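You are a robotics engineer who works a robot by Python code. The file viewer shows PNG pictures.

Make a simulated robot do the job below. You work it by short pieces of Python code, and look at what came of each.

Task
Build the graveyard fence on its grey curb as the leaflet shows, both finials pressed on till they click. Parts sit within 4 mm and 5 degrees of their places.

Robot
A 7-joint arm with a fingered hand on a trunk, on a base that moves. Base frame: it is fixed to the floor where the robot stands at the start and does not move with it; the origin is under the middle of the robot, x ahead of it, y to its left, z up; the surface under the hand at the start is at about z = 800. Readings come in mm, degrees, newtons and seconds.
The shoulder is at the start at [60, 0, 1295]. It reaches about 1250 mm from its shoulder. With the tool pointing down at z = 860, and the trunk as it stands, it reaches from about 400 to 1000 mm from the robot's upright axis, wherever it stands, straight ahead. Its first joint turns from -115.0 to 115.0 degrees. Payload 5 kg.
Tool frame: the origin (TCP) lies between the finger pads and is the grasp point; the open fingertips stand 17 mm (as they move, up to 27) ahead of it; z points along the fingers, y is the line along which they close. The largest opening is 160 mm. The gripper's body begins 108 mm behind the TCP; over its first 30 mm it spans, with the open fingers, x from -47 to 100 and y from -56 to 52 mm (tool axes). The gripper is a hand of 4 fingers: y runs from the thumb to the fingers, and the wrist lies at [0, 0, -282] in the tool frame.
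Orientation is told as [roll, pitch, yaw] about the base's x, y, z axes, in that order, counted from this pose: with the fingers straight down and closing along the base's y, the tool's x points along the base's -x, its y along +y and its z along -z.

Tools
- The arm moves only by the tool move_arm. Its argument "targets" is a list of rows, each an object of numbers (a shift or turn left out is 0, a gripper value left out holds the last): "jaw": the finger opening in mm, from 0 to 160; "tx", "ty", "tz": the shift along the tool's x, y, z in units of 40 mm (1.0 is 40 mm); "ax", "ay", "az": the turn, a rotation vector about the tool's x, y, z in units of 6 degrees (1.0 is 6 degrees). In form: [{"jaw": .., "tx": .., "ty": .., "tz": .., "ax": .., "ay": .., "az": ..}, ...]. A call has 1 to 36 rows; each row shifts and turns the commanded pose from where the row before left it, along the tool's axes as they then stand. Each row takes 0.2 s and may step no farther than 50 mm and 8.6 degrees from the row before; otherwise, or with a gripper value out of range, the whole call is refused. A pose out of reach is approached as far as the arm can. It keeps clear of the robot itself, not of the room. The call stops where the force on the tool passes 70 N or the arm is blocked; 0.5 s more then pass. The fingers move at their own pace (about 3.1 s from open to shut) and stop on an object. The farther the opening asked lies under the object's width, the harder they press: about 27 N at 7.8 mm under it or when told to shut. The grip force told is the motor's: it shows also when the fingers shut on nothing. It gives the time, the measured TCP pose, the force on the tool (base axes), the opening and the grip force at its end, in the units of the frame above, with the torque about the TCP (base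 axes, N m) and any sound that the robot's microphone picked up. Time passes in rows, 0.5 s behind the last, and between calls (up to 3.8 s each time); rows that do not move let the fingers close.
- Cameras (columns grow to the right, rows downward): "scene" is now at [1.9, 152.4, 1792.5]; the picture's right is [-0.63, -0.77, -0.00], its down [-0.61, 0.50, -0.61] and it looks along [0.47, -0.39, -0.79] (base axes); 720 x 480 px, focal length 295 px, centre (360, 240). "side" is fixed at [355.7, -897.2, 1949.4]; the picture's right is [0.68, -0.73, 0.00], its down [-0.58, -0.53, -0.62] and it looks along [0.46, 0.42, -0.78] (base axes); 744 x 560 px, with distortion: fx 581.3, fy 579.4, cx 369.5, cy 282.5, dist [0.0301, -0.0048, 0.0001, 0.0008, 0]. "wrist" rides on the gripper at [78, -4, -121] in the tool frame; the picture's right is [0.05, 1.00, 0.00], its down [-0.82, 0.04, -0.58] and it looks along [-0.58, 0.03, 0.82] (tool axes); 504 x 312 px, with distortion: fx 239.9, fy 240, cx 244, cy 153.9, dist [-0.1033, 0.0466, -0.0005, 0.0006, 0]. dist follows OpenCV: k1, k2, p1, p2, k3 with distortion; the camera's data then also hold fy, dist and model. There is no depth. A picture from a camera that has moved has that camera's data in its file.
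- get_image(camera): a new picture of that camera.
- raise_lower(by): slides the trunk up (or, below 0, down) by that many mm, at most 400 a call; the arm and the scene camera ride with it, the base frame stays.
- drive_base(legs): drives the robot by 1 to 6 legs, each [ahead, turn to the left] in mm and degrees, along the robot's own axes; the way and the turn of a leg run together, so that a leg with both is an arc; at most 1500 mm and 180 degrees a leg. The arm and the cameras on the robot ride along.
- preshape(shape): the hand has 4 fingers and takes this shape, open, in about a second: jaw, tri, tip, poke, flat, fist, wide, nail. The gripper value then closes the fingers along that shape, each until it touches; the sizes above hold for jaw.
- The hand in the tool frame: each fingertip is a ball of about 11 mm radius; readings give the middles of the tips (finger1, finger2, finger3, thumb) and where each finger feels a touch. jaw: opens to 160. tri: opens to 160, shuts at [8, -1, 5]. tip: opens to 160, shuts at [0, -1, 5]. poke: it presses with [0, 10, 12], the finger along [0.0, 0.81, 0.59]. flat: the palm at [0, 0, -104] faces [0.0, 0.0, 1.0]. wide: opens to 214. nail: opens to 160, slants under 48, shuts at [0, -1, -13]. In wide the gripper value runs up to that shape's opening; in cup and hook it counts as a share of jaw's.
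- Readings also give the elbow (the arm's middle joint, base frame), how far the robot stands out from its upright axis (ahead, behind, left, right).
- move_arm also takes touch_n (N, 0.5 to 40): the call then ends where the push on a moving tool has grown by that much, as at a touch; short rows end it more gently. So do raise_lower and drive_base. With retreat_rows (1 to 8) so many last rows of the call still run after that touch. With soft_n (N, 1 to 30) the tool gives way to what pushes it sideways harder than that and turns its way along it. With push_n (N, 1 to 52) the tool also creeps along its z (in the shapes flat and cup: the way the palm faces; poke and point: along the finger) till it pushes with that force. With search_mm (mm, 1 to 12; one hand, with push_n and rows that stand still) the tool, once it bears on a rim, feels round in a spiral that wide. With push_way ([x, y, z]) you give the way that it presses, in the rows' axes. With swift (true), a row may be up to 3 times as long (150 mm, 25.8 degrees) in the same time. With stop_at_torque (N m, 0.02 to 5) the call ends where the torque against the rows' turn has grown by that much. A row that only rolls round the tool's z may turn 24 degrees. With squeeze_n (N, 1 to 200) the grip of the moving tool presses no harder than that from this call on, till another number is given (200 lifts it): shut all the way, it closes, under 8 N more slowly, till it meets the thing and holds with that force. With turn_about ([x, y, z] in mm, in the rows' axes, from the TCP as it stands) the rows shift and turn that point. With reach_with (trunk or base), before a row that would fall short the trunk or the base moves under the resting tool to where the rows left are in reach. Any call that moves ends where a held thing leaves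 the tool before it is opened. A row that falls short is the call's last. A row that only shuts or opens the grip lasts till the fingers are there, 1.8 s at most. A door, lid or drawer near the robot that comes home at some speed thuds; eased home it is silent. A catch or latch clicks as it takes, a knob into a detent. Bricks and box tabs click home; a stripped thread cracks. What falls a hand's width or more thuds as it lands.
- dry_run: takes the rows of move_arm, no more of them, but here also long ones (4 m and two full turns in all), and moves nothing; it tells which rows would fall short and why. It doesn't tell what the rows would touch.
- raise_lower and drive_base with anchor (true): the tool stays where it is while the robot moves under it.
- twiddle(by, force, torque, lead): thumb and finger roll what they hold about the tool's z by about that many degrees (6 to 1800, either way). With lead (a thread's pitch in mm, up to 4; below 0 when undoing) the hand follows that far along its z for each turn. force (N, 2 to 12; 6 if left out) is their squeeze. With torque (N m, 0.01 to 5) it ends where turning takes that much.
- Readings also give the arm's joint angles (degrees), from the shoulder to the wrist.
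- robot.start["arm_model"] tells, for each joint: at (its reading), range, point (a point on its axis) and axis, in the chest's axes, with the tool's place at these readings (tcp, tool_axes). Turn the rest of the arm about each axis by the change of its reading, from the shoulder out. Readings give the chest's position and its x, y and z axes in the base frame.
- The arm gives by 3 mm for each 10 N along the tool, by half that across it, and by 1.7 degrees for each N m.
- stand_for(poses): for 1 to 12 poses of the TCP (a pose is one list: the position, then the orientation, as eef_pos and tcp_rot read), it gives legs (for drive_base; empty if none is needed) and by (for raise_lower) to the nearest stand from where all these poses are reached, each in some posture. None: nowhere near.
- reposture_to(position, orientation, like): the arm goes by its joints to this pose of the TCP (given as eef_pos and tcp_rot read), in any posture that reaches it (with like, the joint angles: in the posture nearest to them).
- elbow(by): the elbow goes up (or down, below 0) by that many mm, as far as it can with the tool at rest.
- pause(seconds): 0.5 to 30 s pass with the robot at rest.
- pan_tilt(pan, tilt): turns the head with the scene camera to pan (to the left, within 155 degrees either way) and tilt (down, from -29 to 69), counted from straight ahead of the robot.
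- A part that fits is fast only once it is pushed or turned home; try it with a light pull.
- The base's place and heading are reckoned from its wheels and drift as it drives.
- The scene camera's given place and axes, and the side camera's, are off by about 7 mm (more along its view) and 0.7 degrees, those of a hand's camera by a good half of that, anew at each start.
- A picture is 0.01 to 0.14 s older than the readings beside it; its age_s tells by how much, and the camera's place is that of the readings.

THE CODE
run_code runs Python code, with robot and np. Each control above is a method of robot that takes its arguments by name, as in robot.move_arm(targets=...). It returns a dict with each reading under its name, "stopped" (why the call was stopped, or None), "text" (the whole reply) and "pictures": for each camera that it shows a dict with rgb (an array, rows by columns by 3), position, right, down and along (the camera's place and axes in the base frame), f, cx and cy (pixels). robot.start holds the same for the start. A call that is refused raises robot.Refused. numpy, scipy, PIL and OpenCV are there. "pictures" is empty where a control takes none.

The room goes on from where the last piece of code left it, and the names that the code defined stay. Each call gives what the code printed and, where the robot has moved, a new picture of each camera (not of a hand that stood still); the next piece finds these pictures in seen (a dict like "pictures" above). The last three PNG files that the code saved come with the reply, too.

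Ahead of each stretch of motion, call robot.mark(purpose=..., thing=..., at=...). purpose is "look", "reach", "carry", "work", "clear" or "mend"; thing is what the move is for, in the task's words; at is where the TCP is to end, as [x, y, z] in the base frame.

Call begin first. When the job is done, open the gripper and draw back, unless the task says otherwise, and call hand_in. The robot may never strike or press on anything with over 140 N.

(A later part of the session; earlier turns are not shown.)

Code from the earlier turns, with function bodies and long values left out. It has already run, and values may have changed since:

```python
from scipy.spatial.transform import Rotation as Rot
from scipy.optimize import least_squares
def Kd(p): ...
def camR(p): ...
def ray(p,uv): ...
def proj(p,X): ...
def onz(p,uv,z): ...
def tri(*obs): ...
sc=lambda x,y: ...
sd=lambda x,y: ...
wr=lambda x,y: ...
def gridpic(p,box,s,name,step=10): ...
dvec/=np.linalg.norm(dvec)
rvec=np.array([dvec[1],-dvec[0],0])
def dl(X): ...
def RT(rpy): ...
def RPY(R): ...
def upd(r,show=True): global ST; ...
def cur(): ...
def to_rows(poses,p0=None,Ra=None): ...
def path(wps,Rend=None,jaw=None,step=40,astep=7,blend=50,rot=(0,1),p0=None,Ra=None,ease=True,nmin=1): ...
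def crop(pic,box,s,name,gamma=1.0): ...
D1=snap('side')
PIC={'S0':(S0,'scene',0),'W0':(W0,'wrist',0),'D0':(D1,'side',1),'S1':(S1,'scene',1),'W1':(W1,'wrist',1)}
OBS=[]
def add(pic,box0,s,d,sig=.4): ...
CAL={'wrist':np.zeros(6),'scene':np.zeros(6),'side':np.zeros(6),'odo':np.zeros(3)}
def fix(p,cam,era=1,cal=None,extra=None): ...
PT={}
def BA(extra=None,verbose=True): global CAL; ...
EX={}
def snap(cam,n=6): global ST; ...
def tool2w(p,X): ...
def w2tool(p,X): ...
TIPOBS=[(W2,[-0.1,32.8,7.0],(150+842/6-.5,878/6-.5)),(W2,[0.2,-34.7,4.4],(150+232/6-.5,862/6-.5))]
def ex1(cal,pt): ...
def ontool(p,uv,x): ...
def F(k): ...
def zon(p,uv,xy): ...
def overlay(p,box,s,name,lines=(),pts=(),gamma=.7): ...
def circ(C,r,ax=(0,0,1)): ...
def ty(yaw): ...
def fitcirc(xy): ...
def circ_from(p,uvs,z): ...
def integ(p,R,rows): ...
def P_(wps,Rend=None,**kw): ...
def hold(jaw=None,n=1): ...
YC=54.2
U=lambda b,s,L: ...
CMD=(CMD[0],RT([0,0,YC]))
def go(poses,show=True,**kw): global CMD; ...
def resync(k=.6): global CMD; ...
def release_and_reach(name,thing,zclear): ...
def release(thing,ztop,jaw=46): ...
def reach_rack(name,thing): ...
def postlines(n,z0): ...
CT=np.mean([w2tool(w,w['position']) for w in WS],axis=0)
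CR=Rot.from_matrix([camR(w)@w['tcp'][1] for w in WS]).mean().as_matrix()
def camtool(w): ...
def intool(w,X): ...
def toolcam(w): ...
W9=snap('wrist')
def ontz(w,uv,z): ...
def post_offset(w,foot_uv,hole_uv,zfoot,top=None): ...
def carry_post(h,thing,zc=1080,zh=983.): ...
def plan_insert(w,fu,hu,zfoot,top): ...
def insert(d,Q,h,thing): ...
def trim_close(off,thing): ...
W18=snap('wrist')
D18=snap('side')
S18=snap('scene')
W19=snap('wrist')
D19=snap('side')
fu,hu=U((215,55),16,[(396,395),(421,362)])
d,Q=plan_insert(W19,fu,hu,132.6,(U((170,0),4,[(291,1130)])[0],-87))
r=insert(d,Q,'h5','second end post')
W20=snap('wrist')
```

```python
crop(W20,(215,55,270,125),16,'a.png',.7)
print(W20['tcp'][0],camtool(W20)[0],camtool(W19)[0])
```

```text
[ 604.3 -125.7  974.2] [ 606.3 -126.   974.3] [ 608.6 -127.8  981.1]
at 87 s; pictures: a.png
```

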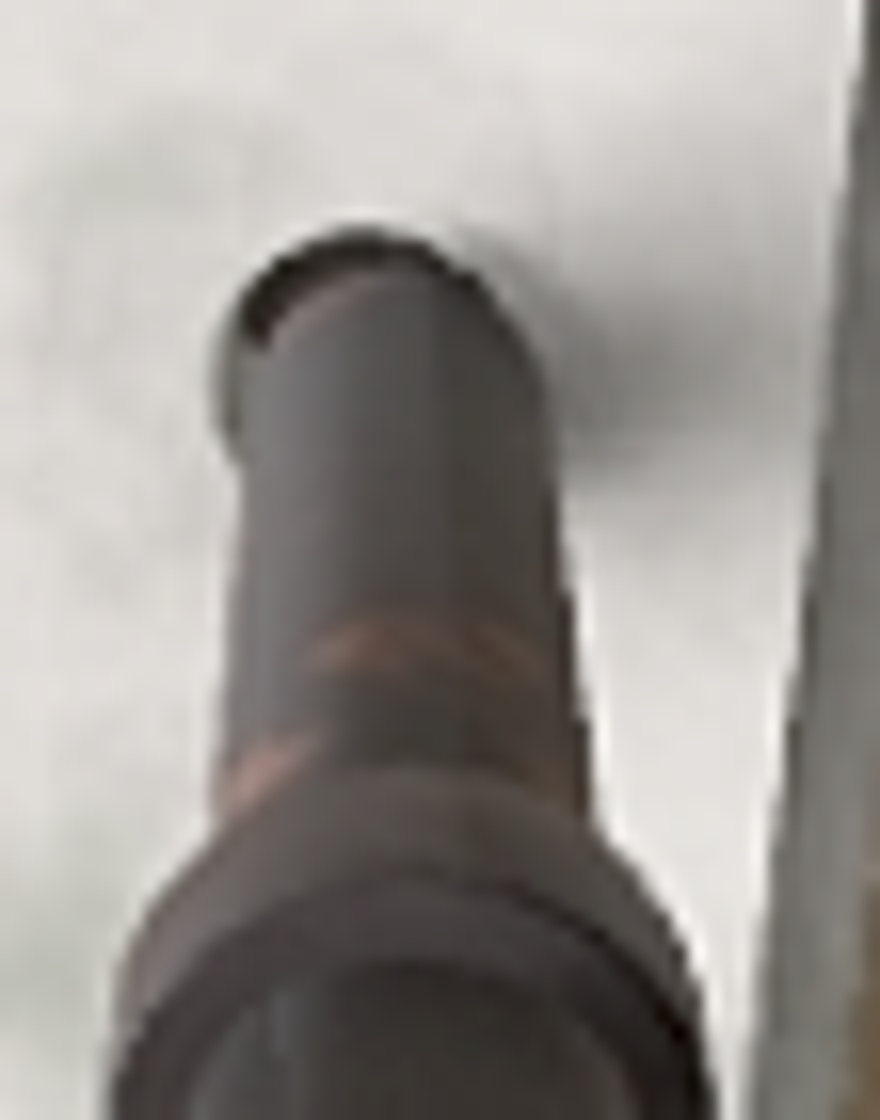

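```python
robot.mark(purpose="carry",thing="second end post",at=[606,-127,946])
p0=CMD[0]+CMD[1]@np.array([.8,-2.2,0])
ps=[(p0+[0,0,.7],CMD[1],None),(p0-[0,0,1],CMD[1],None)]+[(p0-[0,0,z],CMD[1],None) for z in [3.5]+list(range(7,38,4))]
r=go(ps,touch_n=6)
W21=snap('wrist')
crop(W21,(170,0,330,310),4,'b.png',.6)
```

```text
t: 89.6
eef_pos: [607.4, -126.2, 946.3]
tcp_rot: [1.4, -0.3, 53.9]
contact_force: [-0.7, -0.4, 1.8]
wrist_torque: [0.01, -0.01, 0.0]
gripper_width: 15.8
grip_force: 26.7
fingertips: [[30.6, 107.3, -1.1], [-0.8, 15.3, 6.0], [-29.8, 105.4, 1.0], [0.3, -20.3, 2.7]]
touch: [-, [1.1, 10.2, 5.9], -, [2.1, -10.9, 3.1]]
joint angles: [-8.6, 39.6, -29.0, 135.1, -117.7, -21.4, -39.6]
stopped in row 11: the force on the tool changed by as much as was asked; the commanded pose now lies on the row's line, as far along as the tool got
meas-cmd [ 0.8  2.  -0. ]
at 90 s; pictures: scene, wrist, side, b.png
```

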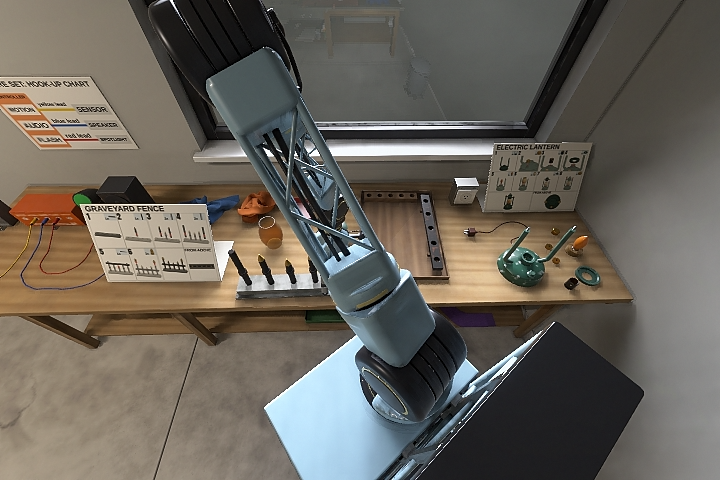

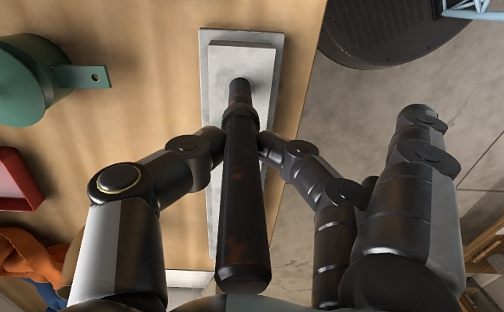

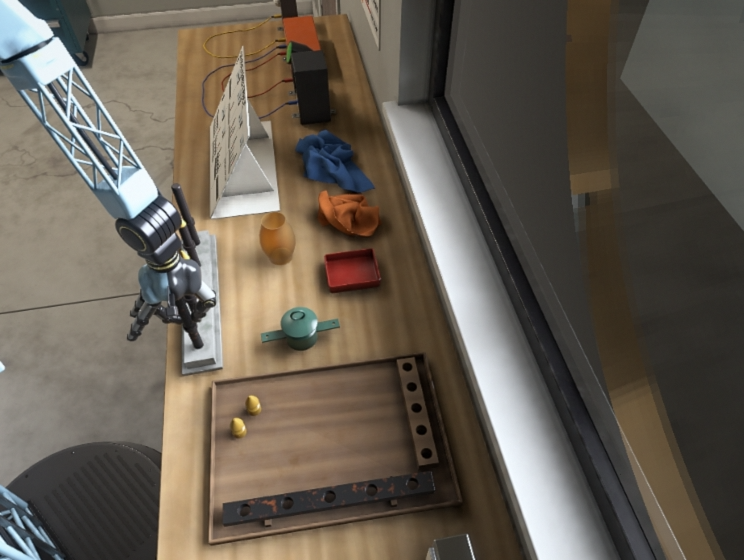

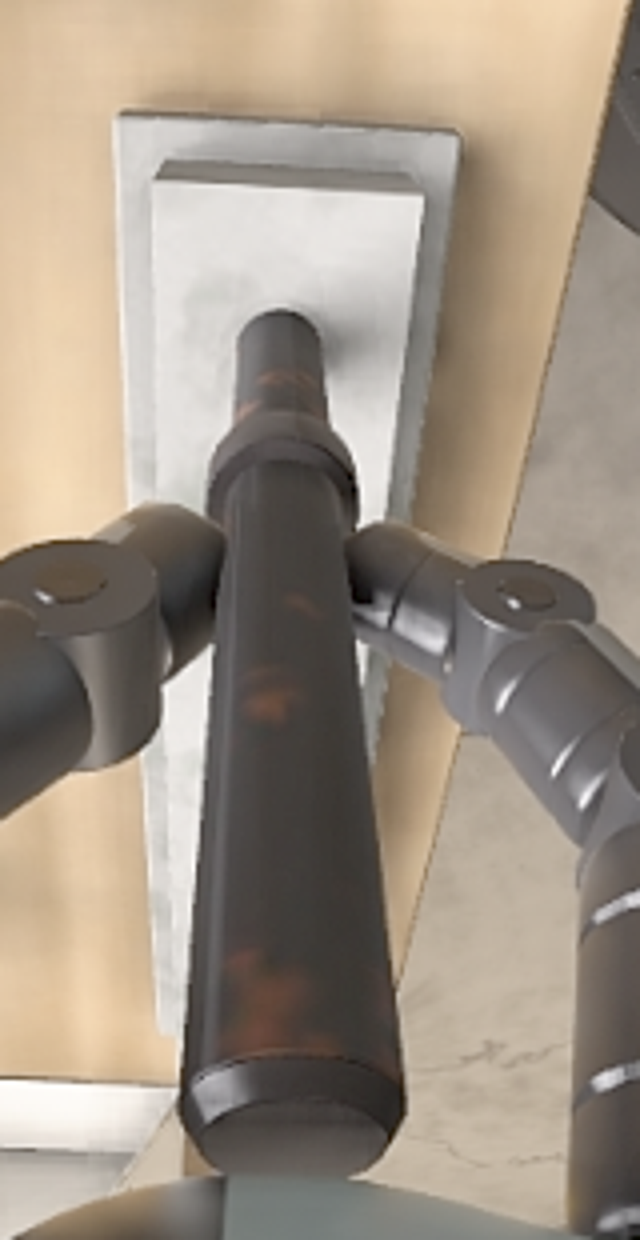

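```python
PIC['W9']=(W9,'wrist',1)
add('W9',(170,20),4.6,{'r5':(551,63),'rc4':(343,149)})
BA(ex1,verbose=False)
print({k:v.round(2).tolist() for k,v in CAL.items()})
for k in('r1','r3','r5','rc1','rc2','rc3','rc4','h1','h3','h5','f1','f2'):print(k,PT[k],dl(PT[k]))
ra=PT['r5']-PT['r1'];ra/=np.linalg.norm(ra);rb=np.cross([0,0,1],ra);print(np.degrees(np.arctan2(ra[1],ra[0])))
ha=PT['h1']-PT['h5'];print(np.degrees(np.arctan2(ha[1],ha[0])),np.linalg.norm(ha))
def raillines(C,a,b,n=None,w=18,t=12,rh=11.25):
    n=np.cross(a,b) if n is None else n
    L=[]
    def edge(p,q): return np.linspace(p,q,30)
    for dz,c in((0,'red'),(t,'yellow')):
        cs=[C+a*i*200+b*j*w-n*dz for i,j in((1,1),(1,-1),(-1,-1),(-1,1))]
        L+=[(edge(cs[i],cs[(i+1)%4]),c) for i in range(4)]
        L+=[(circ(C+a*80*i-n*dz,rh,n),c) for i in range(-2,3)]
    return L
overlay(F('W8'),(230,0,504,90),5,'a.png',lines=raillines(PT['r3'],ra,rb),gamma=.5)
overlay(F('W1'),(185,60,355,220),7,'b.png',lines=raillines(PT['r3'],ra,rb),gamma=.6)
overlay(fix(D1,'side'),(200,450,470,555),5,'c.png',lines=raillines(PT['r3'],ra,rb),gamma=.7)
X,e=tri((F('W1'),U((180,60),5,[(765,62)])[0]),(fix(D1,'side'),U((160,220),3.5,[(175,1128)])[0]));print('rim',dl(X),e)
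X,e=tri((F('W1'),U((180,60),5,[(596,266)])[0]),(fix(D1,'side'),U((160,220),3.5,[(377,1055)])[0]));print('sleeper',dl(X),e)
```

```text
{'wrist': [2.48, -2.22, -11.8, 0.09, -0.17, 0.68], 'scene': [-2.96, 2.67, 2.69, 0.14, -0.14, 0.89], 'side': [-0.59, 1.1, -4.46, -0.1, 0.33, -0.34], 'odo': [-1.44, 1.28, -0.03]}
r1 [ 442.  -485.3  836.2] [647.7 106.8 836.2]
r3 [ 566.8 -585.3  836.2] [807.6 108.  836.2]
r5 [ 691.6 -685.4  836.2] [967.6 109.2 836.2]
rc1 [ 400.7 -473.9  833.3] [608.2 123.6 833.3]
rc2 [ 422.3 -447.2  835.7] [608.6  89.2 835.7]
rc3 [ 711. -725.  835.] [1007.3  128.2  835. ]
rc4 [ 734.4 -695.8  837.6] [1007.6   90.9  837.6]
h1 [792.7 131.6 838.2] [ 540.5 -594.6  838.2]
h3 [699.3   1.9 838.2] [ 547.6 -434.9  838.2]
h5 [ 605.8 -127.8  838.2] [ 554.6 -275.2  838.2]
f1 [ 595.3 -329.3  864.6] [ 671.3 -110.5  864.6]
f2 [ 543.5 -343.5  862.1] [639.4 -67.3 862.1]
-38.7250249014576
54.219613185270575 319.6316383855441
rim [580.9 148.4 815.4] [0.4, 0.4]
sleeper [686.3 126.7 807.8] [0.6, 0.6]
at 90 s; pictures: a.png, b.png, c.png
```

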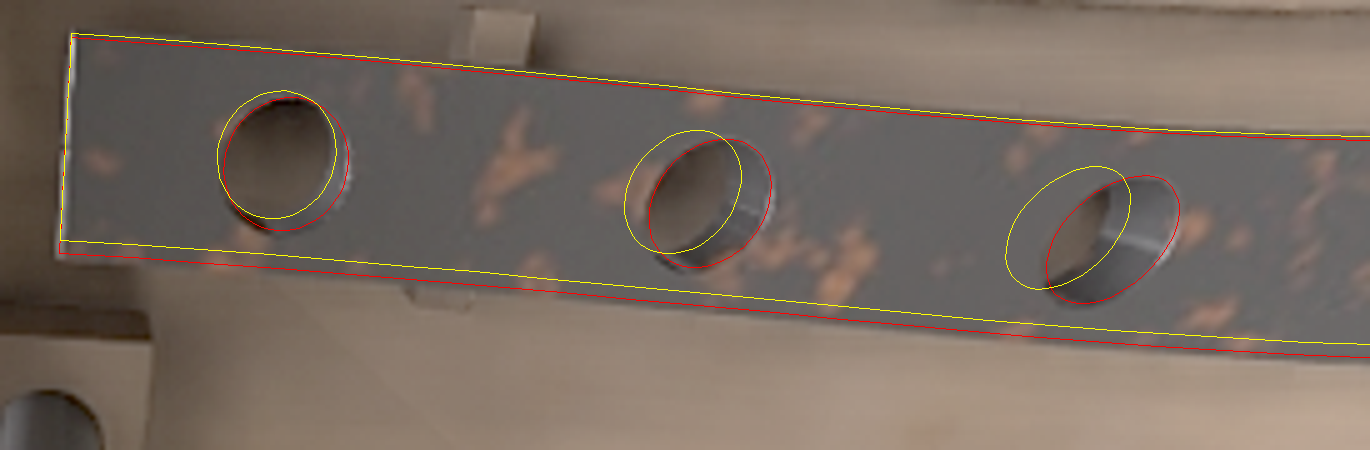

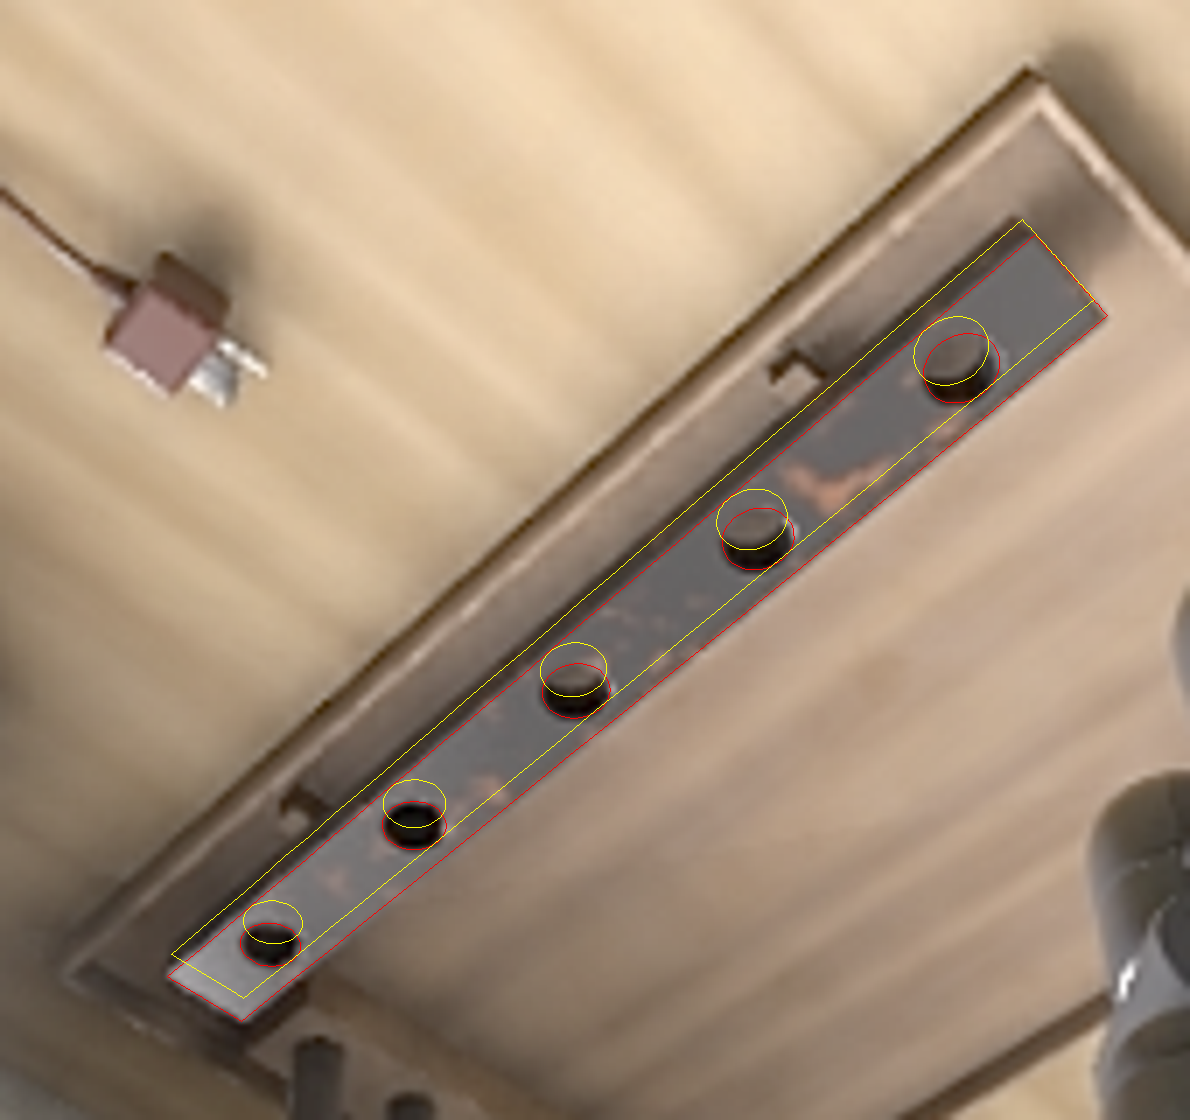

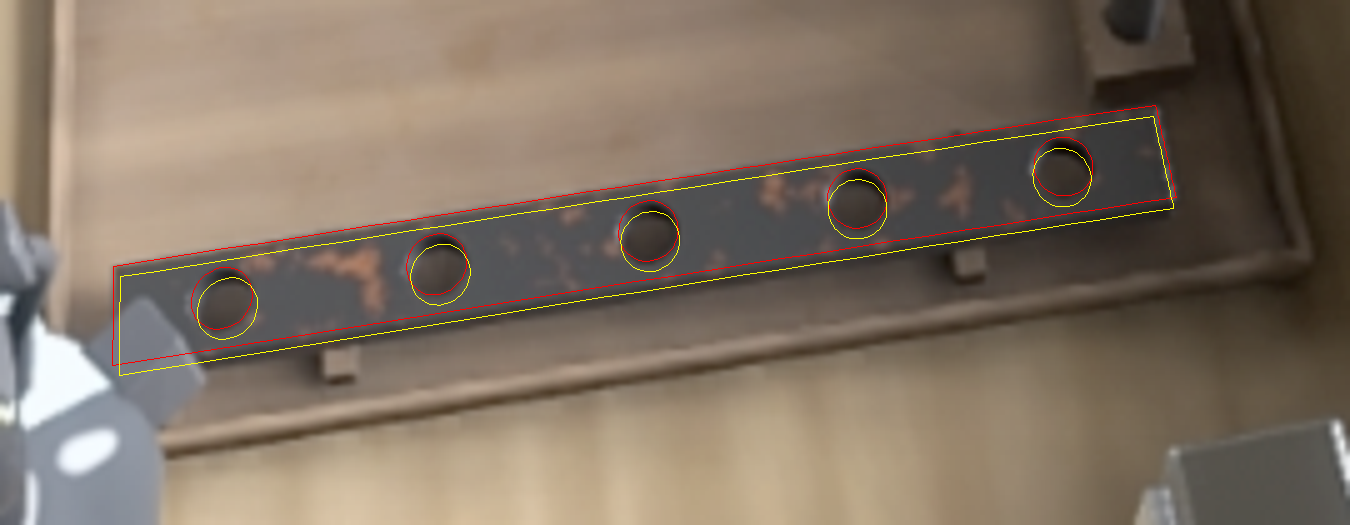

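```python
r=release('second end post',1066); print(r['stopped'],r['eef_pos'])
resync()
YL=-38.7
G=np.array([*PT['r3'][:2],868.])
robot.mark(purpose="reach",thing="rail",at=[567,-585,834])
r=upd(robot.preshape(shape="jaw"))
p0=CMD[0]
ps=P_([p0+(G-p0)*[.25,.25,0]+[0,0,5],G+[0,0,90],G],RT([0,0,YL]),jaw=54,step=45,blend=[80,70],rot=(.05,.8))
print(robot.dry_run(targets=to_rows(ps,*CMD))['text'])
print(np.array([dl(p[0]) for p in ps]).round().tolist())
```

```text
None [606.7, -126.2, 1063.9]
t: 93.7
eef_pos: [606.9, -126.3, 1063.4]
tcp_rot: [1.5, -0.3, 54.0]
contact_force: [0.7, 0.1, 0.1]
wrist_torque: [0.03, 0.03, 0.01]
gripper_width: 159.1
grip_force: 0.2
fingertips: [[30.2, 94.5, 5.1], [0.0, 85.9, 7.0], [-30.4, 91.8, 5.9], [0.0, -88.7, 6.8]]
joint angles: [-25.3, 28.7, -48.9, 135.4, -137.7, -33.7, -21.5]
elbow: [439.5, 87.6, 1720.7]
robot x, y, heading: [129.1, 3.3, 0.1]
chest position: [129.9, 0.2, 1293.8]
every row is in reach
fingertips at the last pose, as now bent (base frame): [[603.0, -492.0, 864.0], [620.0, -518.0, 862.0], [647.0, -532.0, 863.0], [511.0, -654.0, 864.0]]
[[562.0, -265.0, 1065.0], [576.0, -244.0, 1066.0], [592.0, -219.0, 1066.0], [609.0, -194.0, 1065.0], [625.0, -170.0, 1061.0], [641.0, -145.0, 1055.0], [657.0, -121.0, 1047.0], [672.0, -97.0, 1038.0], [688.0, -74.0, 1028.0], [704.0, -50.0, 1019.0], [719.0, -26.0, 1010.0], [735.0, -3.0, 1001.0], [750.0, 21.0, 992.0], [766.0, 45.0, 983.0], [781.0, 68.0, 972.0], [794.0, 88.0, 954.0], [803.0, 102.0, 930.0], [807.0, 107.0, 901.0], [808.0, 108.0, 878.0], [808.0, 108.0, 868.0]]
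at 94 s; pictures: scene, wrist, side
```

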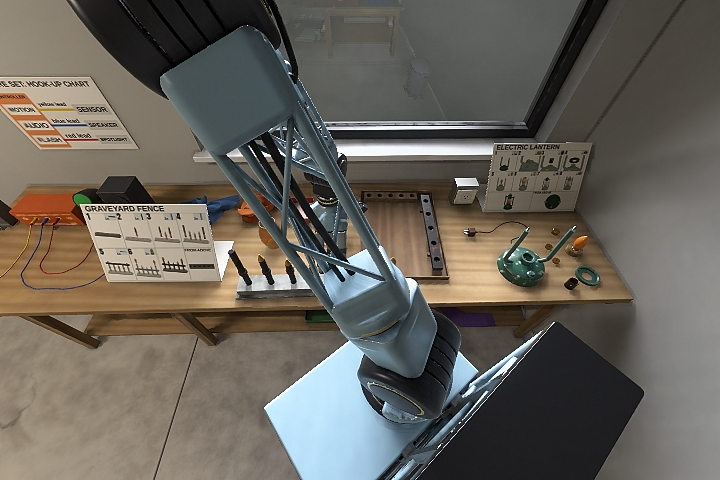

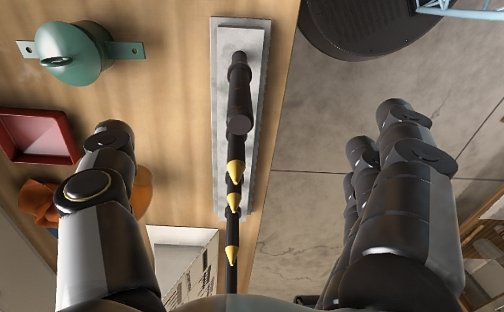

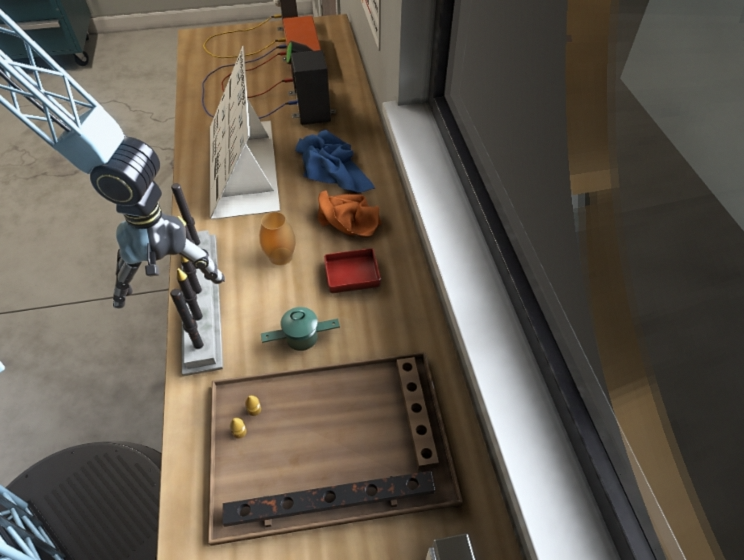

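```python
W22=snap('wrist');D22=snap('side');S22=snap('scene')
crop(W22,(200,40,280,310),4.6,'c.png',.6)
ps=P_([p0+(G-p0)*[.28,.28,0]+[0,0,22],G+[0,0,90],G],RT([0,0,YL]),jaw=54,step=45,blend=[80,70],rot=(.05,.8))
r=go(ps)
W23=snap('wrist');D23=snap('side');S23=snap('scene')
overlay(fix(W23,'wrist'),(150,0,350,312),4,'a.png',lines=raillines(PT['r3'],ra,rb,t=16),gamma=.5)
crop(S23,(220,230,360,305),9,'b.png',.8)
print(intool(W23,PT['r3']),intool(W23,PT['r5']),intool(W23,PT['r1']))
```

```text
t: 98.2
eef_pos: [567.9, -584.9, 869.4]
tcp_rot: [0.0, -0.2, -38.5]
contact_force: [0.0, 1.0, 0.6]
wrist_torque: [0.01, -0.01, 0.03]
gripper_width: 53.8
grip_force: 0.0
fingertips: [[29.9, 37.8, 6.1], [-0.1, 36.7, 5.7], [-29.9, 36.8, 6.2], [-0.3, -40.2, 3.0]]
joint angles: [23.3, 70.8, -49.9, 95.5, -110.1, -50.3, 23.9]
meas-cmd [1.1 0.4 1.4]
[ 0.8 -1.  33.4] [-159.2   -1.4   34.2] [160.7  -0.6  32.5]
at 98 s; pictures: scene, wrist, side, c.png, a.png, b.png
```

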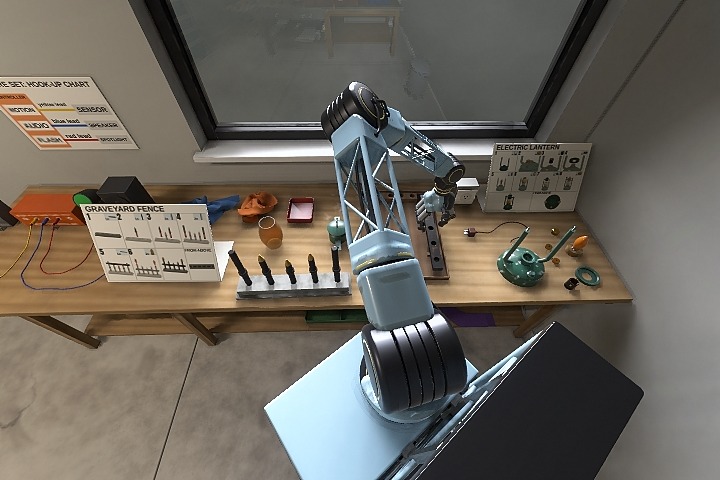

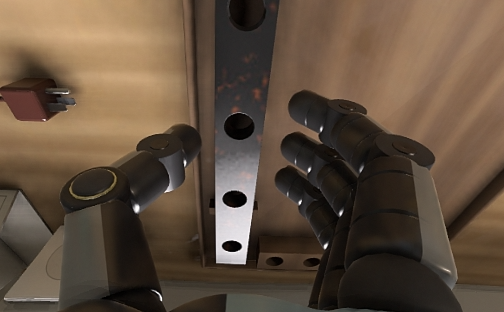

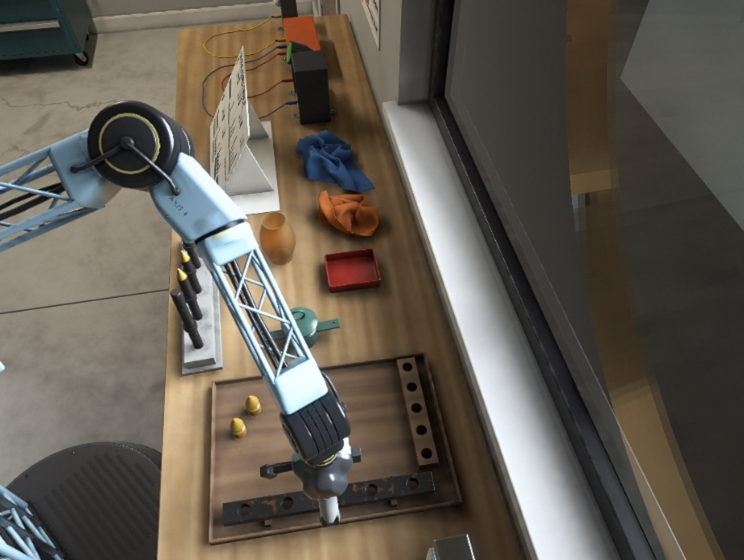

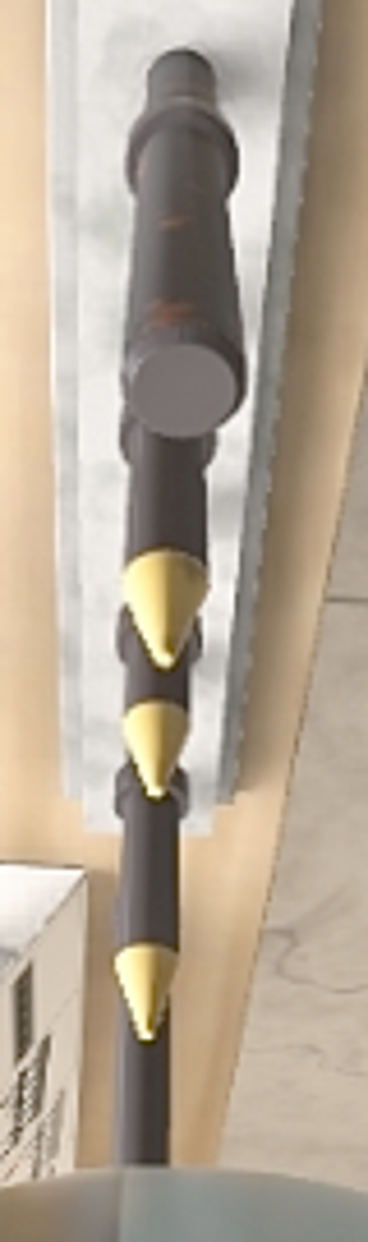

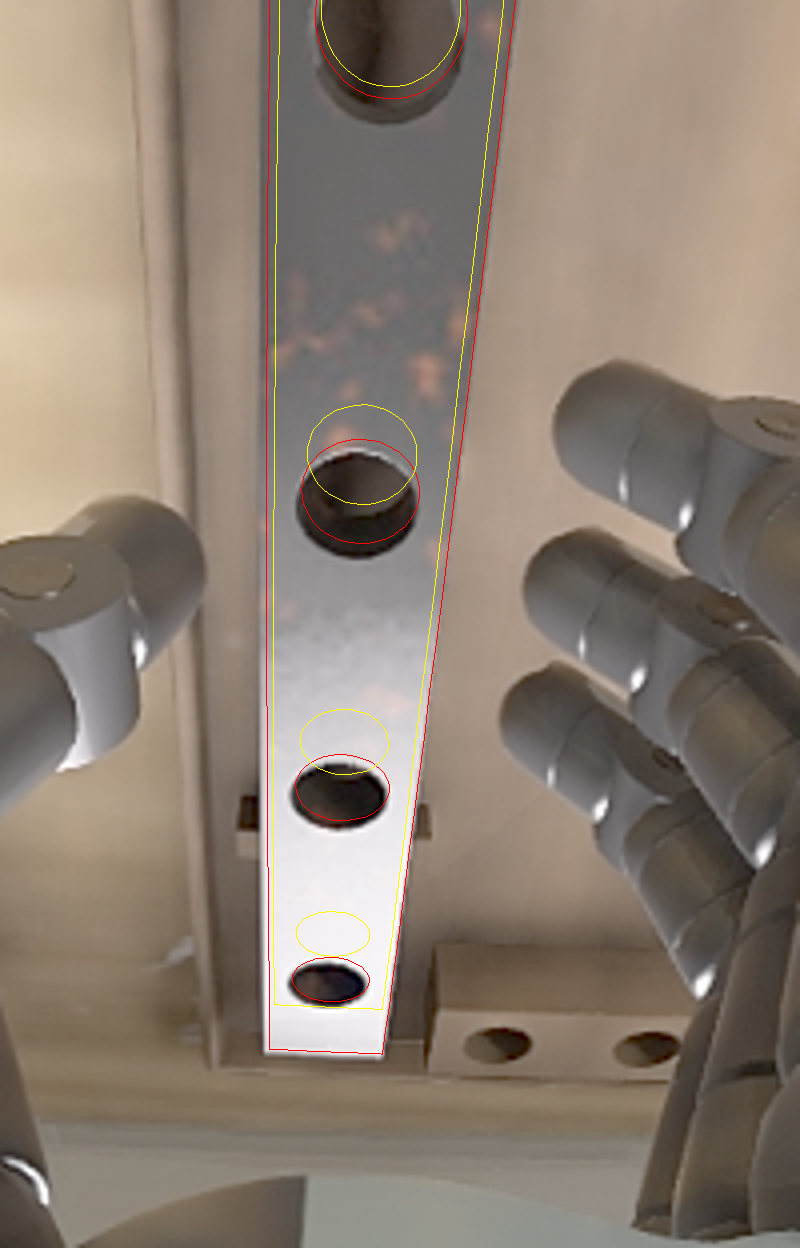

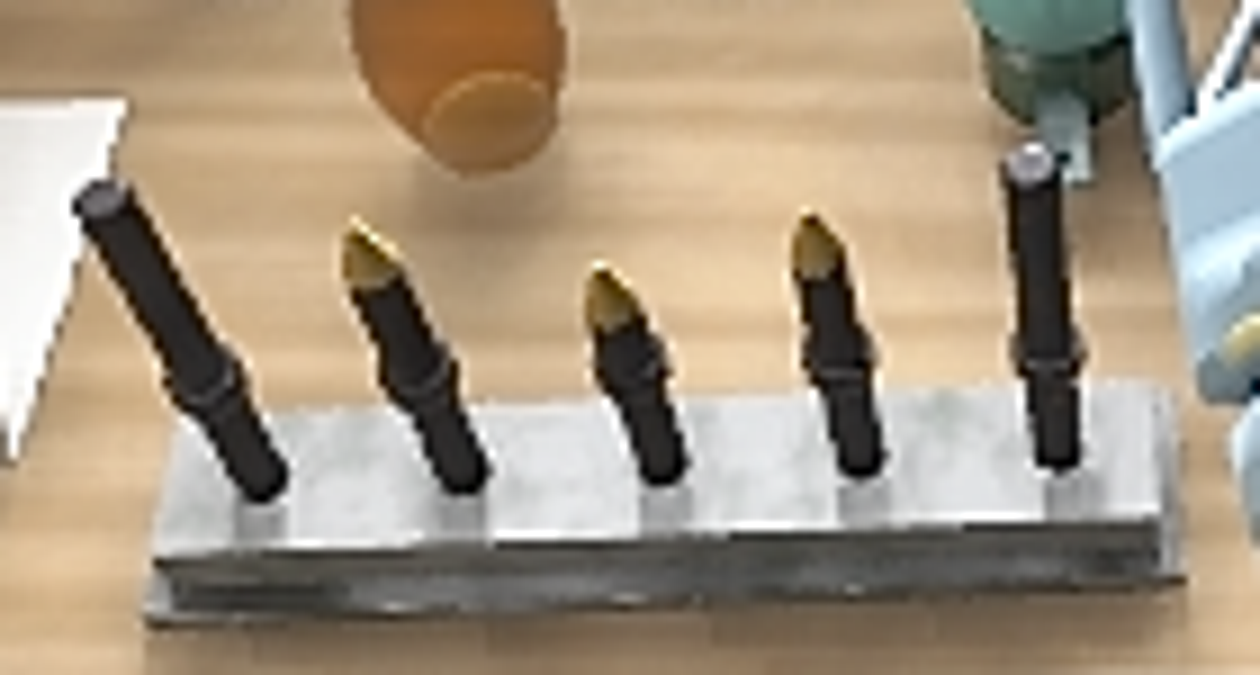

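```python
PIC['W23']=(W23,'wrist',1);PIC['S23']=(S23,'scene',1);PIC['W22']=(W22,'wrist',1)
q=fix(W23,'wrist')
for n,L in {'r2':[(316,60),(388,125),(340,105),(440,103),(465,45),(312,20),(467,10)],'r3':[(296,505),(418,505),(357,451),(357,558),(315,467),(400,468),(314,543),(400,543)],'r4':[(290,796),(389,796),(339,763),(339,829)],'r5':[(288,985),(367,985),(327,963),(327,1007)]}.items():
    C,rad,e=circ_from(q,U((150,0),4,L),836.5);print(n,C,rad,e); OBS.append(('W23',n,proj(q,C)[0],.4))
add('W23',(150,0),4,{'rc3':(263,1054),'rc4':(385,1057)},.6)
add('W22',(200,40),4.6,{'t5':(184,389),'t4':(164,660),'t3':(156,791),'t2':(148,1034),'curbc3':(84,834),'h5':(181,82)})
add('S23',(220,230),9,{'t1':(101,199),'t2':(356,226),'t3':(601,269),'t4':(809,217),'t5':(1031,164)},.5)
crop(D23,(160,270,230,360),12,'a.png',.6)
crop(D18,(160,175,230,330),8,'b.png',.6)
```

```text
r2 [ 506.8 -537.3  836.5] 11.669822436212307 [-0.3  0.2  0.1 -0.  -0.4  0.1  0.3]
r3 [ 568.7 -587.5  836.5] 11.704969696550195 [ 0.   0.1  0.1 -0.1 -0.2 -0.   0.1 -0. ]
r4 [ 630.9 -637.4  836.5] 11.694317533701549 [ 0.3  0.3 -0.3 -0.3]
r5 [ 692.9 -687.6  836.5] 11.474183686022599 [ 0.1  0.1 -0.1 -0.1]
at 98 s; pictures: a.png, b.png
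```

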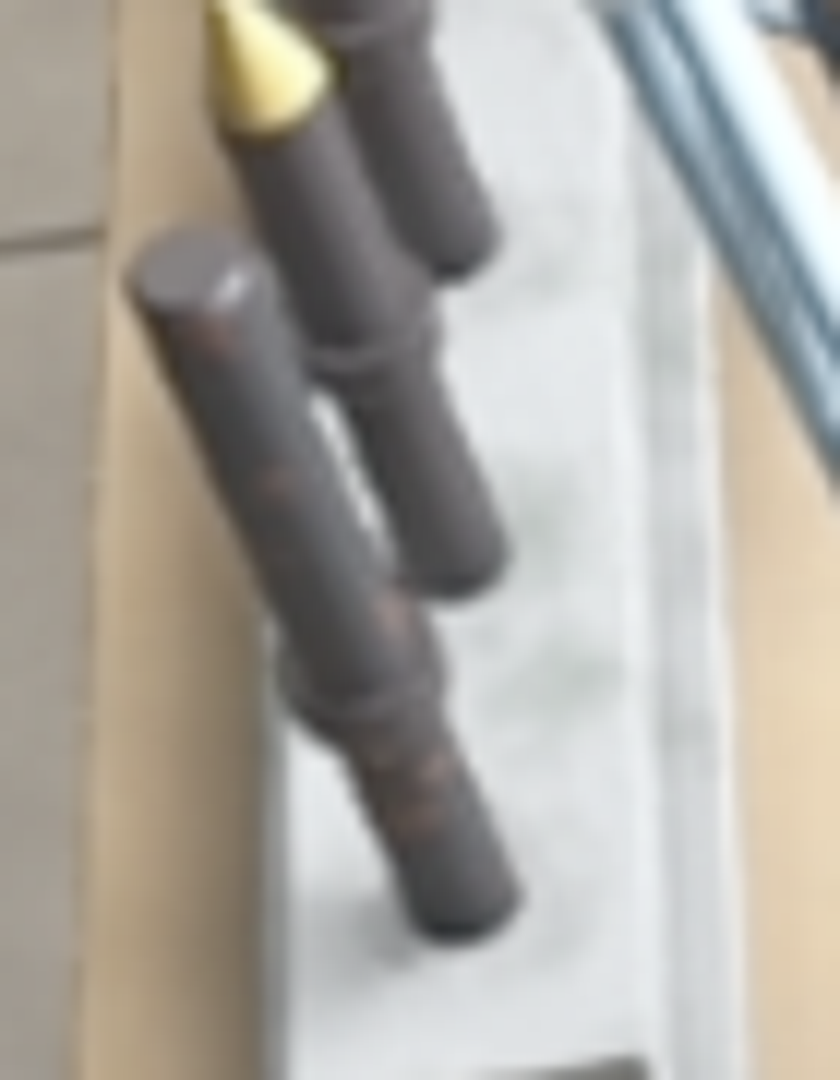

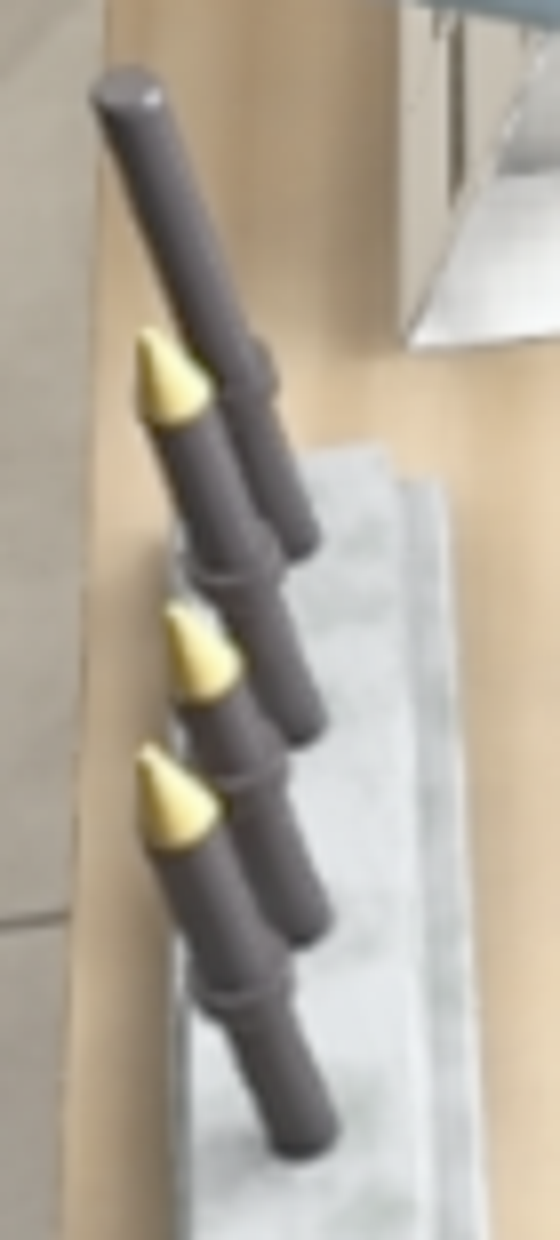

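```python
add('D0',(160,270),12,{'t5':(193,270)})
add('D0',(160,175),8,{'t1':(127,88),'t2':(149,332),'t3':(174,607),'t4':(149,749)})
import inspect
src_noise=np.array([.8,.8,.7,.08,.08,.08])
def BA(extra=None,verbose=True):
    global CAL
    names=sorted({o[1] for o in OBS if sum(q[1]==o[1] for q in OBS)>1})
    obs=[o for o in OBS if o[1] in names]
    pics=list(PIC)
    X0=[PT[n] if n in PT else tri(*[(fix(*PIC[o[0]]),o[2]) for o in obs if o[1]==n])[0] for n in names]
    x0=np.r_[CAL['wrist'],CAL['scene'],CAL['side'],CAL['odo'],np.zeros(6*len(pics)),np.ravel(X0)]
    def un(x): return {'wrist':x[:6],'scene':x[6:12],'side':x[12:18],'odo':x[18:21]},x[21:21+6*len(pics)].reshape(-1,6),dict(zip(names,x[21+6*len(pics):].reshape(-1,3)))
    by={k:[o for o in obs if o[0]==k] for k in pics}
    def res(x,det=False):
        cal,ex,pt=un(x); out=[];D={}
        for i,k in enumerate(pics):
            if not by[k]: continue
            q=fix(*PIC[k],cal=cal,extra=ex[i]); e=proj(q,[pt[o[1]] for o in by[k]])-np.array([o[2] for o in by[k]])
            D[k]={o[1]:ee for o,ee in zip(by[k],e)}
            out.append((e/np.array([o[3] for o in by[k]])[:,None]).ravel())
        out+= [cal['wrist']/[2.5,2.5,6,.3,.3,.4],cal['scene']/[5,5,10,.5,.5,.6],cal['side']/[5,5,10,.5,.5,.6],cal['odo']/[3,3,.3],(ex/src_noise).ravel()]
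        for a in 'hr':
            H=np.array([pt[a+str(i)] for i in range(1,6)]); out+=[np.diff(H,2,axis=0).ravel()/.1,np.diff(H[:,2])/.1,[(np.linalg.norm(H[0]-H[4])-320)/.3]]
        if extra: out+=extra(cal,pt)
        return D if det else np.concatenate([np.ravel(o) for o in out])
    s=least_squares(res,x0,loss='soft_l1',f_scale=2,x_scale='jac',max_nfev=25)
    CAL,ex,pt=un(s.x); PT.update(pt)
    for i,k in enumerate(pics): EX[k]=ex[i]
    print({k:v.round(2).tolist() for k,v in CAL.items()})
    if verbose:
        for k,d in res(s.x,True).items():
            print(k,'rms %.2f'%np.sqrt(np.mean(np.square(list(d.values())))),EX[k][:3],{n:e.round(1).tolist() for n,e in d.items() if np.abs(e).max()>.9})
def ex1(cal,pt):
    out=[]
    for p,t,uv in TIPOBS:
        q=dict(p); q.update(position=CT,right=CR[0],down=CR[1],along=CR[2])
        out.append((proj(fix(q,'wrist',cal=cal),t)[0]-uv)/1.5)
    return out
BA(ex1);print(ex1(CAL,PT))
for i in range(1,6): print(i,PT['h%d'%i],PT['t%d'%i],RT([0,0,YC]).T@(PT['t%d'%i]-PT['h%d'%i]))
print(PT['r3'],PT['f1'],PT['f2'])
def intool_k(k,X):
    c=camR(F(k))@(np.array(X)-F(k)['position']); t=toolcam(PIC[k][0]); return camR(t).T@c+t['position']
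print([intool_k('W23',PT[n]) for n in('r1','r3','r5')])
```

```text
{'wrist': [1.7, -3.22, -13.35, 0.12, -0.11, 0.71], 'scene': [-2.66, 2.57, 3.19, 0.11, -0.15, 0.9], 'side': [-1.2, 1.14, -6.59, -0.08, 0.24, -0.32], 'odo': [-0.95, 0.76, -0.04]}
S0 rms 0.18 [ 0.2 -0.  -0. ] {}
W0 rms 0.19 [0.2 0.1 0. ] {}
D0 rms 0.29 [-0.  0. -0.] {'rc4': [-0.4, -1.4]}
S1 rms 0.10 [ 0.  -0.1  0. ] {}
W1 rms 0.21 [0.  0.3 0.1] {}
W2 rms 0.15 [0.3 0.5 0.4] {}
W3 rms 0.05 [-0.6 -0.2  0. ] {}
W5 rms 0.16 [-0.3 -0.2 -0.2] {}
W6 rms 0.58 [ 1.  -0.4 -0.5] {'h4': [0.2, -1.1]}
W8 rms 0.12 [-0.2 -0.4 -0.2] {}
W10 rms 0.13 [-0.7  0.2  0.1] {}
W16 rms 0.11 [0.5 0.1 0.1] {}
W19 rms 0.10 [-0.6 -0.  -0.1] {}
W9 rms 0.11 [ 0.4 -0.  -0.1] {}
W23 rms 0.28 [-0.1 -0.6 -0.2] {}
S23 rms 0.28 [-0.3  0.1 -0. ] {}
W22 rms 0.17 [-0.3  0.3  0.2] {}
[array([-0.4,  0.5]), array([ 1.4, -0.2])]
1 [792.8 129.7 838.7] [ 793.6  131.5 1032.8] [  -1.9    0.4 -194.1]
2 [746.1  64.8 838.7] [ 746.1   65.7 1011.5] [  -0.8    0.5 -172.8]
3 [699.3  -0.1 838.7] [699.2   0.7 981.5] [  -0.6    0.6 -142.9]
4 [652.5 -65.  838.7] [ 653.8  -62.9 1010.7] [  -2.4    0.2 -172. ]
5 [ 605.7 -129.9  838.7] [ 606.4 -128.4 1032.8] [  -1.7    0.4 -194.1]
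[ 566.6 -587.1  836.5] [ 595.4 -330.8  864.6] [ 543.4 -345.3  862.7]
[array([159.3,  -1.7,  32.1]), array([-0.7, -2.5, 32.9]), array([-160.8,   -3.2,   33.6])]
at 98 s; pictures: none, as the robot has not moved
```

```python
resync()
Rg=CMD[1]@Rot.from_euler('z',.25,degrees=True).as_matrix()
T=CMD[0]+CMD[1]@np.array([-.7,-1.6,0]); z0=T[2]
robot.mark(purpose="reach",thing="rail",at=[567,-587,834])
Rl=Rg@Rot.from_euler('x',-1.5,degrees=True).as_matrix()
ps=[(T-[0,0,8],Rg,52),(T-[0,0,22],Rg,50),(T-[0,0,31],Rg,48),(T-[0,0,34.5],Rl,44),(T-[0,0,35],Rl,0),(T-[0,0,35],Rl,0)]
r=go(ps)
W24=snap('wrist');D24=snap('side')
overlay(fix(W24,'wrist'),(150,0,350,312),4,'a.png',lines=raillines(PT['r3'],ra,rb,t=16,rh=11.5),gamma=.5)
```

```text
t: 100.5
eef_pos: [568.2, -585.8, 835.4]
tcp_rot: [1.7, -0.2, -39.0]
contact_force: [0.1, 0.0, 0.7]
wrist_torque: [-0.02, -0.04, 0.03]
gripper_width: 35.5
grip_force: 26.8
fingertips: [[29.9, 28.8, 5.9], [0.0, 29.5, 6.1], [-30.4, 28.9, 6.4], [-0.1, -26.6, 2.7]]
touch: [[30.4, 21.1, 5.6], [0.4, 20.3, 5.4], [-29.7, 21.0, 5.9], [-0.1, -16.5, 3.2]]
joint angles: [25.4, 73.4, -47.8, 93.4, -108.1, -50.0, 23.2]
meas-cmd [1.2 1.  1.6]
at 101 s; pictures: scene, wrist, side, a.png
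```

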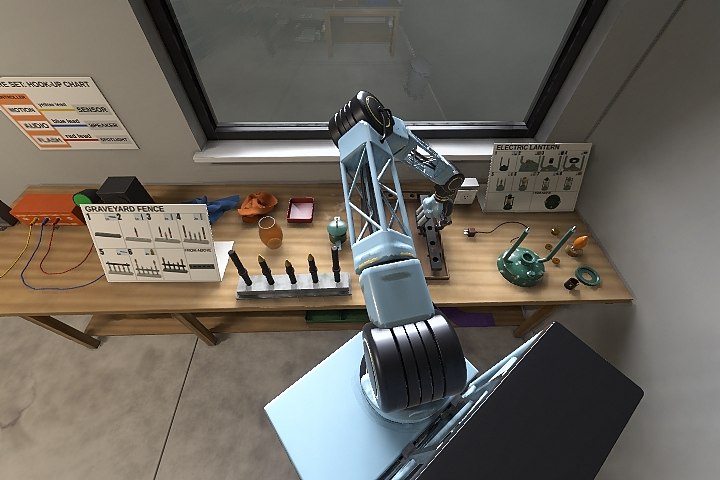

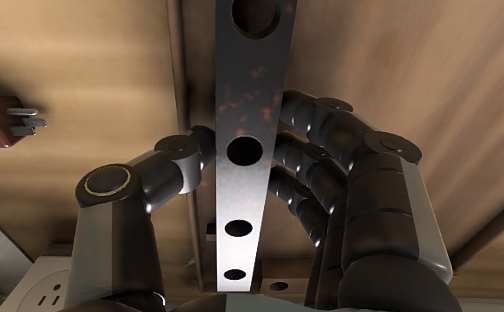

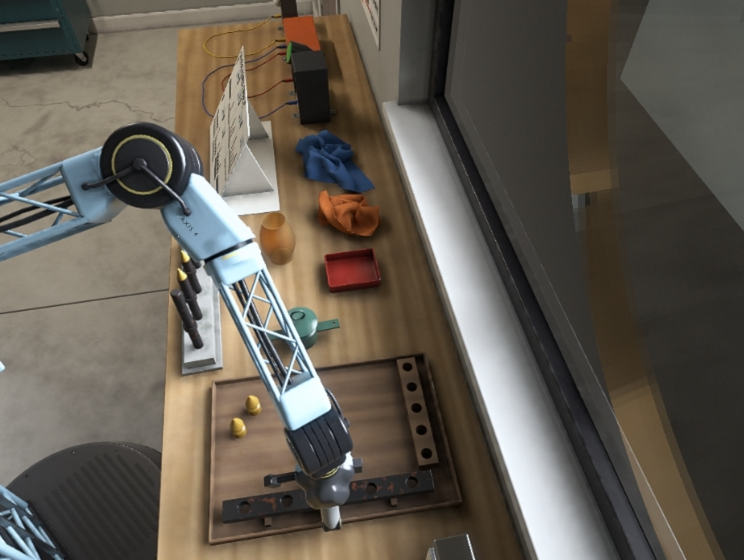

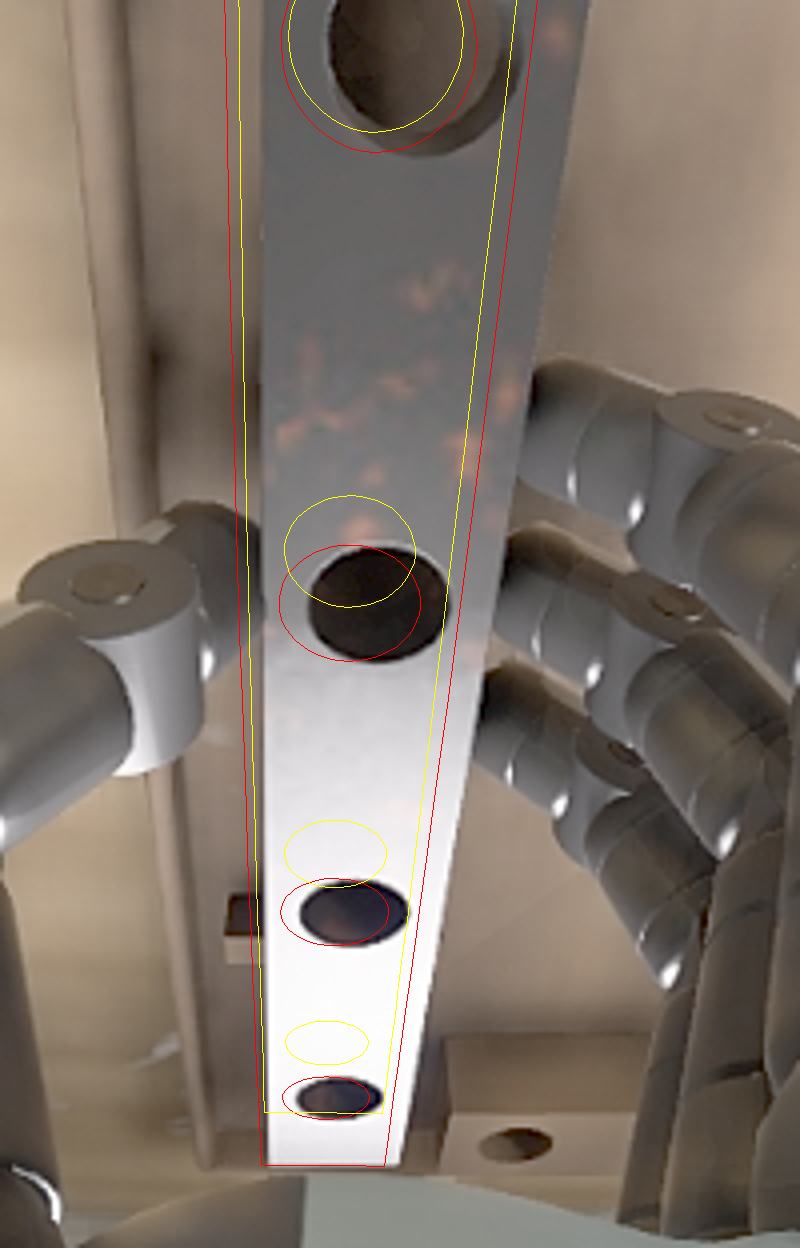

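```python
resync(.5)
Rc=RT([0,0,YC])@Rot.from_euler('x',-1.5,degrees=True).as_matrix()
TOPC=(PT['t1']+PT['t5'])/2; TOPC[:2]=(TOPC[:2]+PT['h3'][:2])/2
H=TOPC-RT([0,0,YC])@np.array([-.5,2.2,0]); H[2]=1059
robot.mark(purpose="carry",thing="rail",at=[round(H[0]),round(H[1]),933])
p0=CMD[0]
ps=[(p0+[0,0,z],CMD[1],None) for z in(5,16,36)]
B=dvec*735+rvec*(-70)+[0,0,1082]
ps+=path([p0+[0,0,130],B,H*[1,1,0]+[0,0,1082],H],Rc,p0=ps[-1][0],Ra=CMD[1],step=38,blend=[70,70,22],rot=(.1,.88))
print(np.array([dl(p[0]) for p in ps]).round().tolist())
print(robot.dry_run(targets=to_rows(ps,*CMD))['text'])
r=go(ps)
W25=snap('wrist');D25=snap('side');S25=snap('scene')
crop(W25,(150,0,350,312),4,'a.png',.6)
crop(D25,(130,150,240,350),6,'b.png',.7)
crop(S25,(200,200,370,305),7,'c.png',.7)
```

```text
[[809.0, 108.0, 840.0], [809.0, 108.0, 851.0], [809.0, 108.0, 871.0], [809.0, 108.0, 887.0], [808.0, 106.0, 919.0], [803.0, 95.0, 955.0], [795.0, 74.0, 984.0], [783.0, 46.0, 1006.0], [771.0, 16.0, 1025.0], [759.0, -13.0, 1045.0], [745.0, -44.0, 1062.0], [731.0, -76.0, 1074.0], [715.0, -109.0, 1081.0], [698.0, -143.0, 1082.0], [681.0, -176.0, 1082.0], [664.0, -210.0, 1082.0], [647.0, -243.0, 1082.0], [630.0, -276.0, 1082.0], [614.0, -310.0, 1082.0], [597.0, -343.0, 1082.0], [580.0, -377.0, 1082.0], [563.0, -410.0, 1082.0], [552.0, -432.0, 1072.0], [551.0, -434.0, 1059.0]]
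every row is in reach
fingertips at the last pose, as now bent (base frame): [[659.0, -9.0, 1052.0], [677.0, 16.0, 1052.0], [695.0, 40.0, 1052.0], [722.0, -17.0, 1054.0]]
t: 105.7
eef_pos: [701.7, -3.4, 1057.2]
tcp_rot: [1.2, 0.2, 54.1]
contact_force: [-0.3, -0.1, -1.8]
wrist_torque: [0.03, 0.01, -0.01]
gripper_width: 35.2
grip_force: 27.4
fingertips: [[29.9, 28.8, 5.9], [0.0, 29.5, 6.1], [-30.3, 28.5, 5.4], [-0.1, -26.6, 2.7]]
touch: [[29.8, 21.0, 5.1], [0.0, 20.9, 5.7], [-30.9, 20.3, 5.8], [0.0, -16.8, 2.2]]
joint angles: [-37.9, 35.2, -46.7, 125.1, -137.0, -38.8, -3.6]
meas-cmd [ 0.6 -2.4 -1.8]
at 106 s; pictures: scene, wrist, side, a.png, b.png, c.png
```

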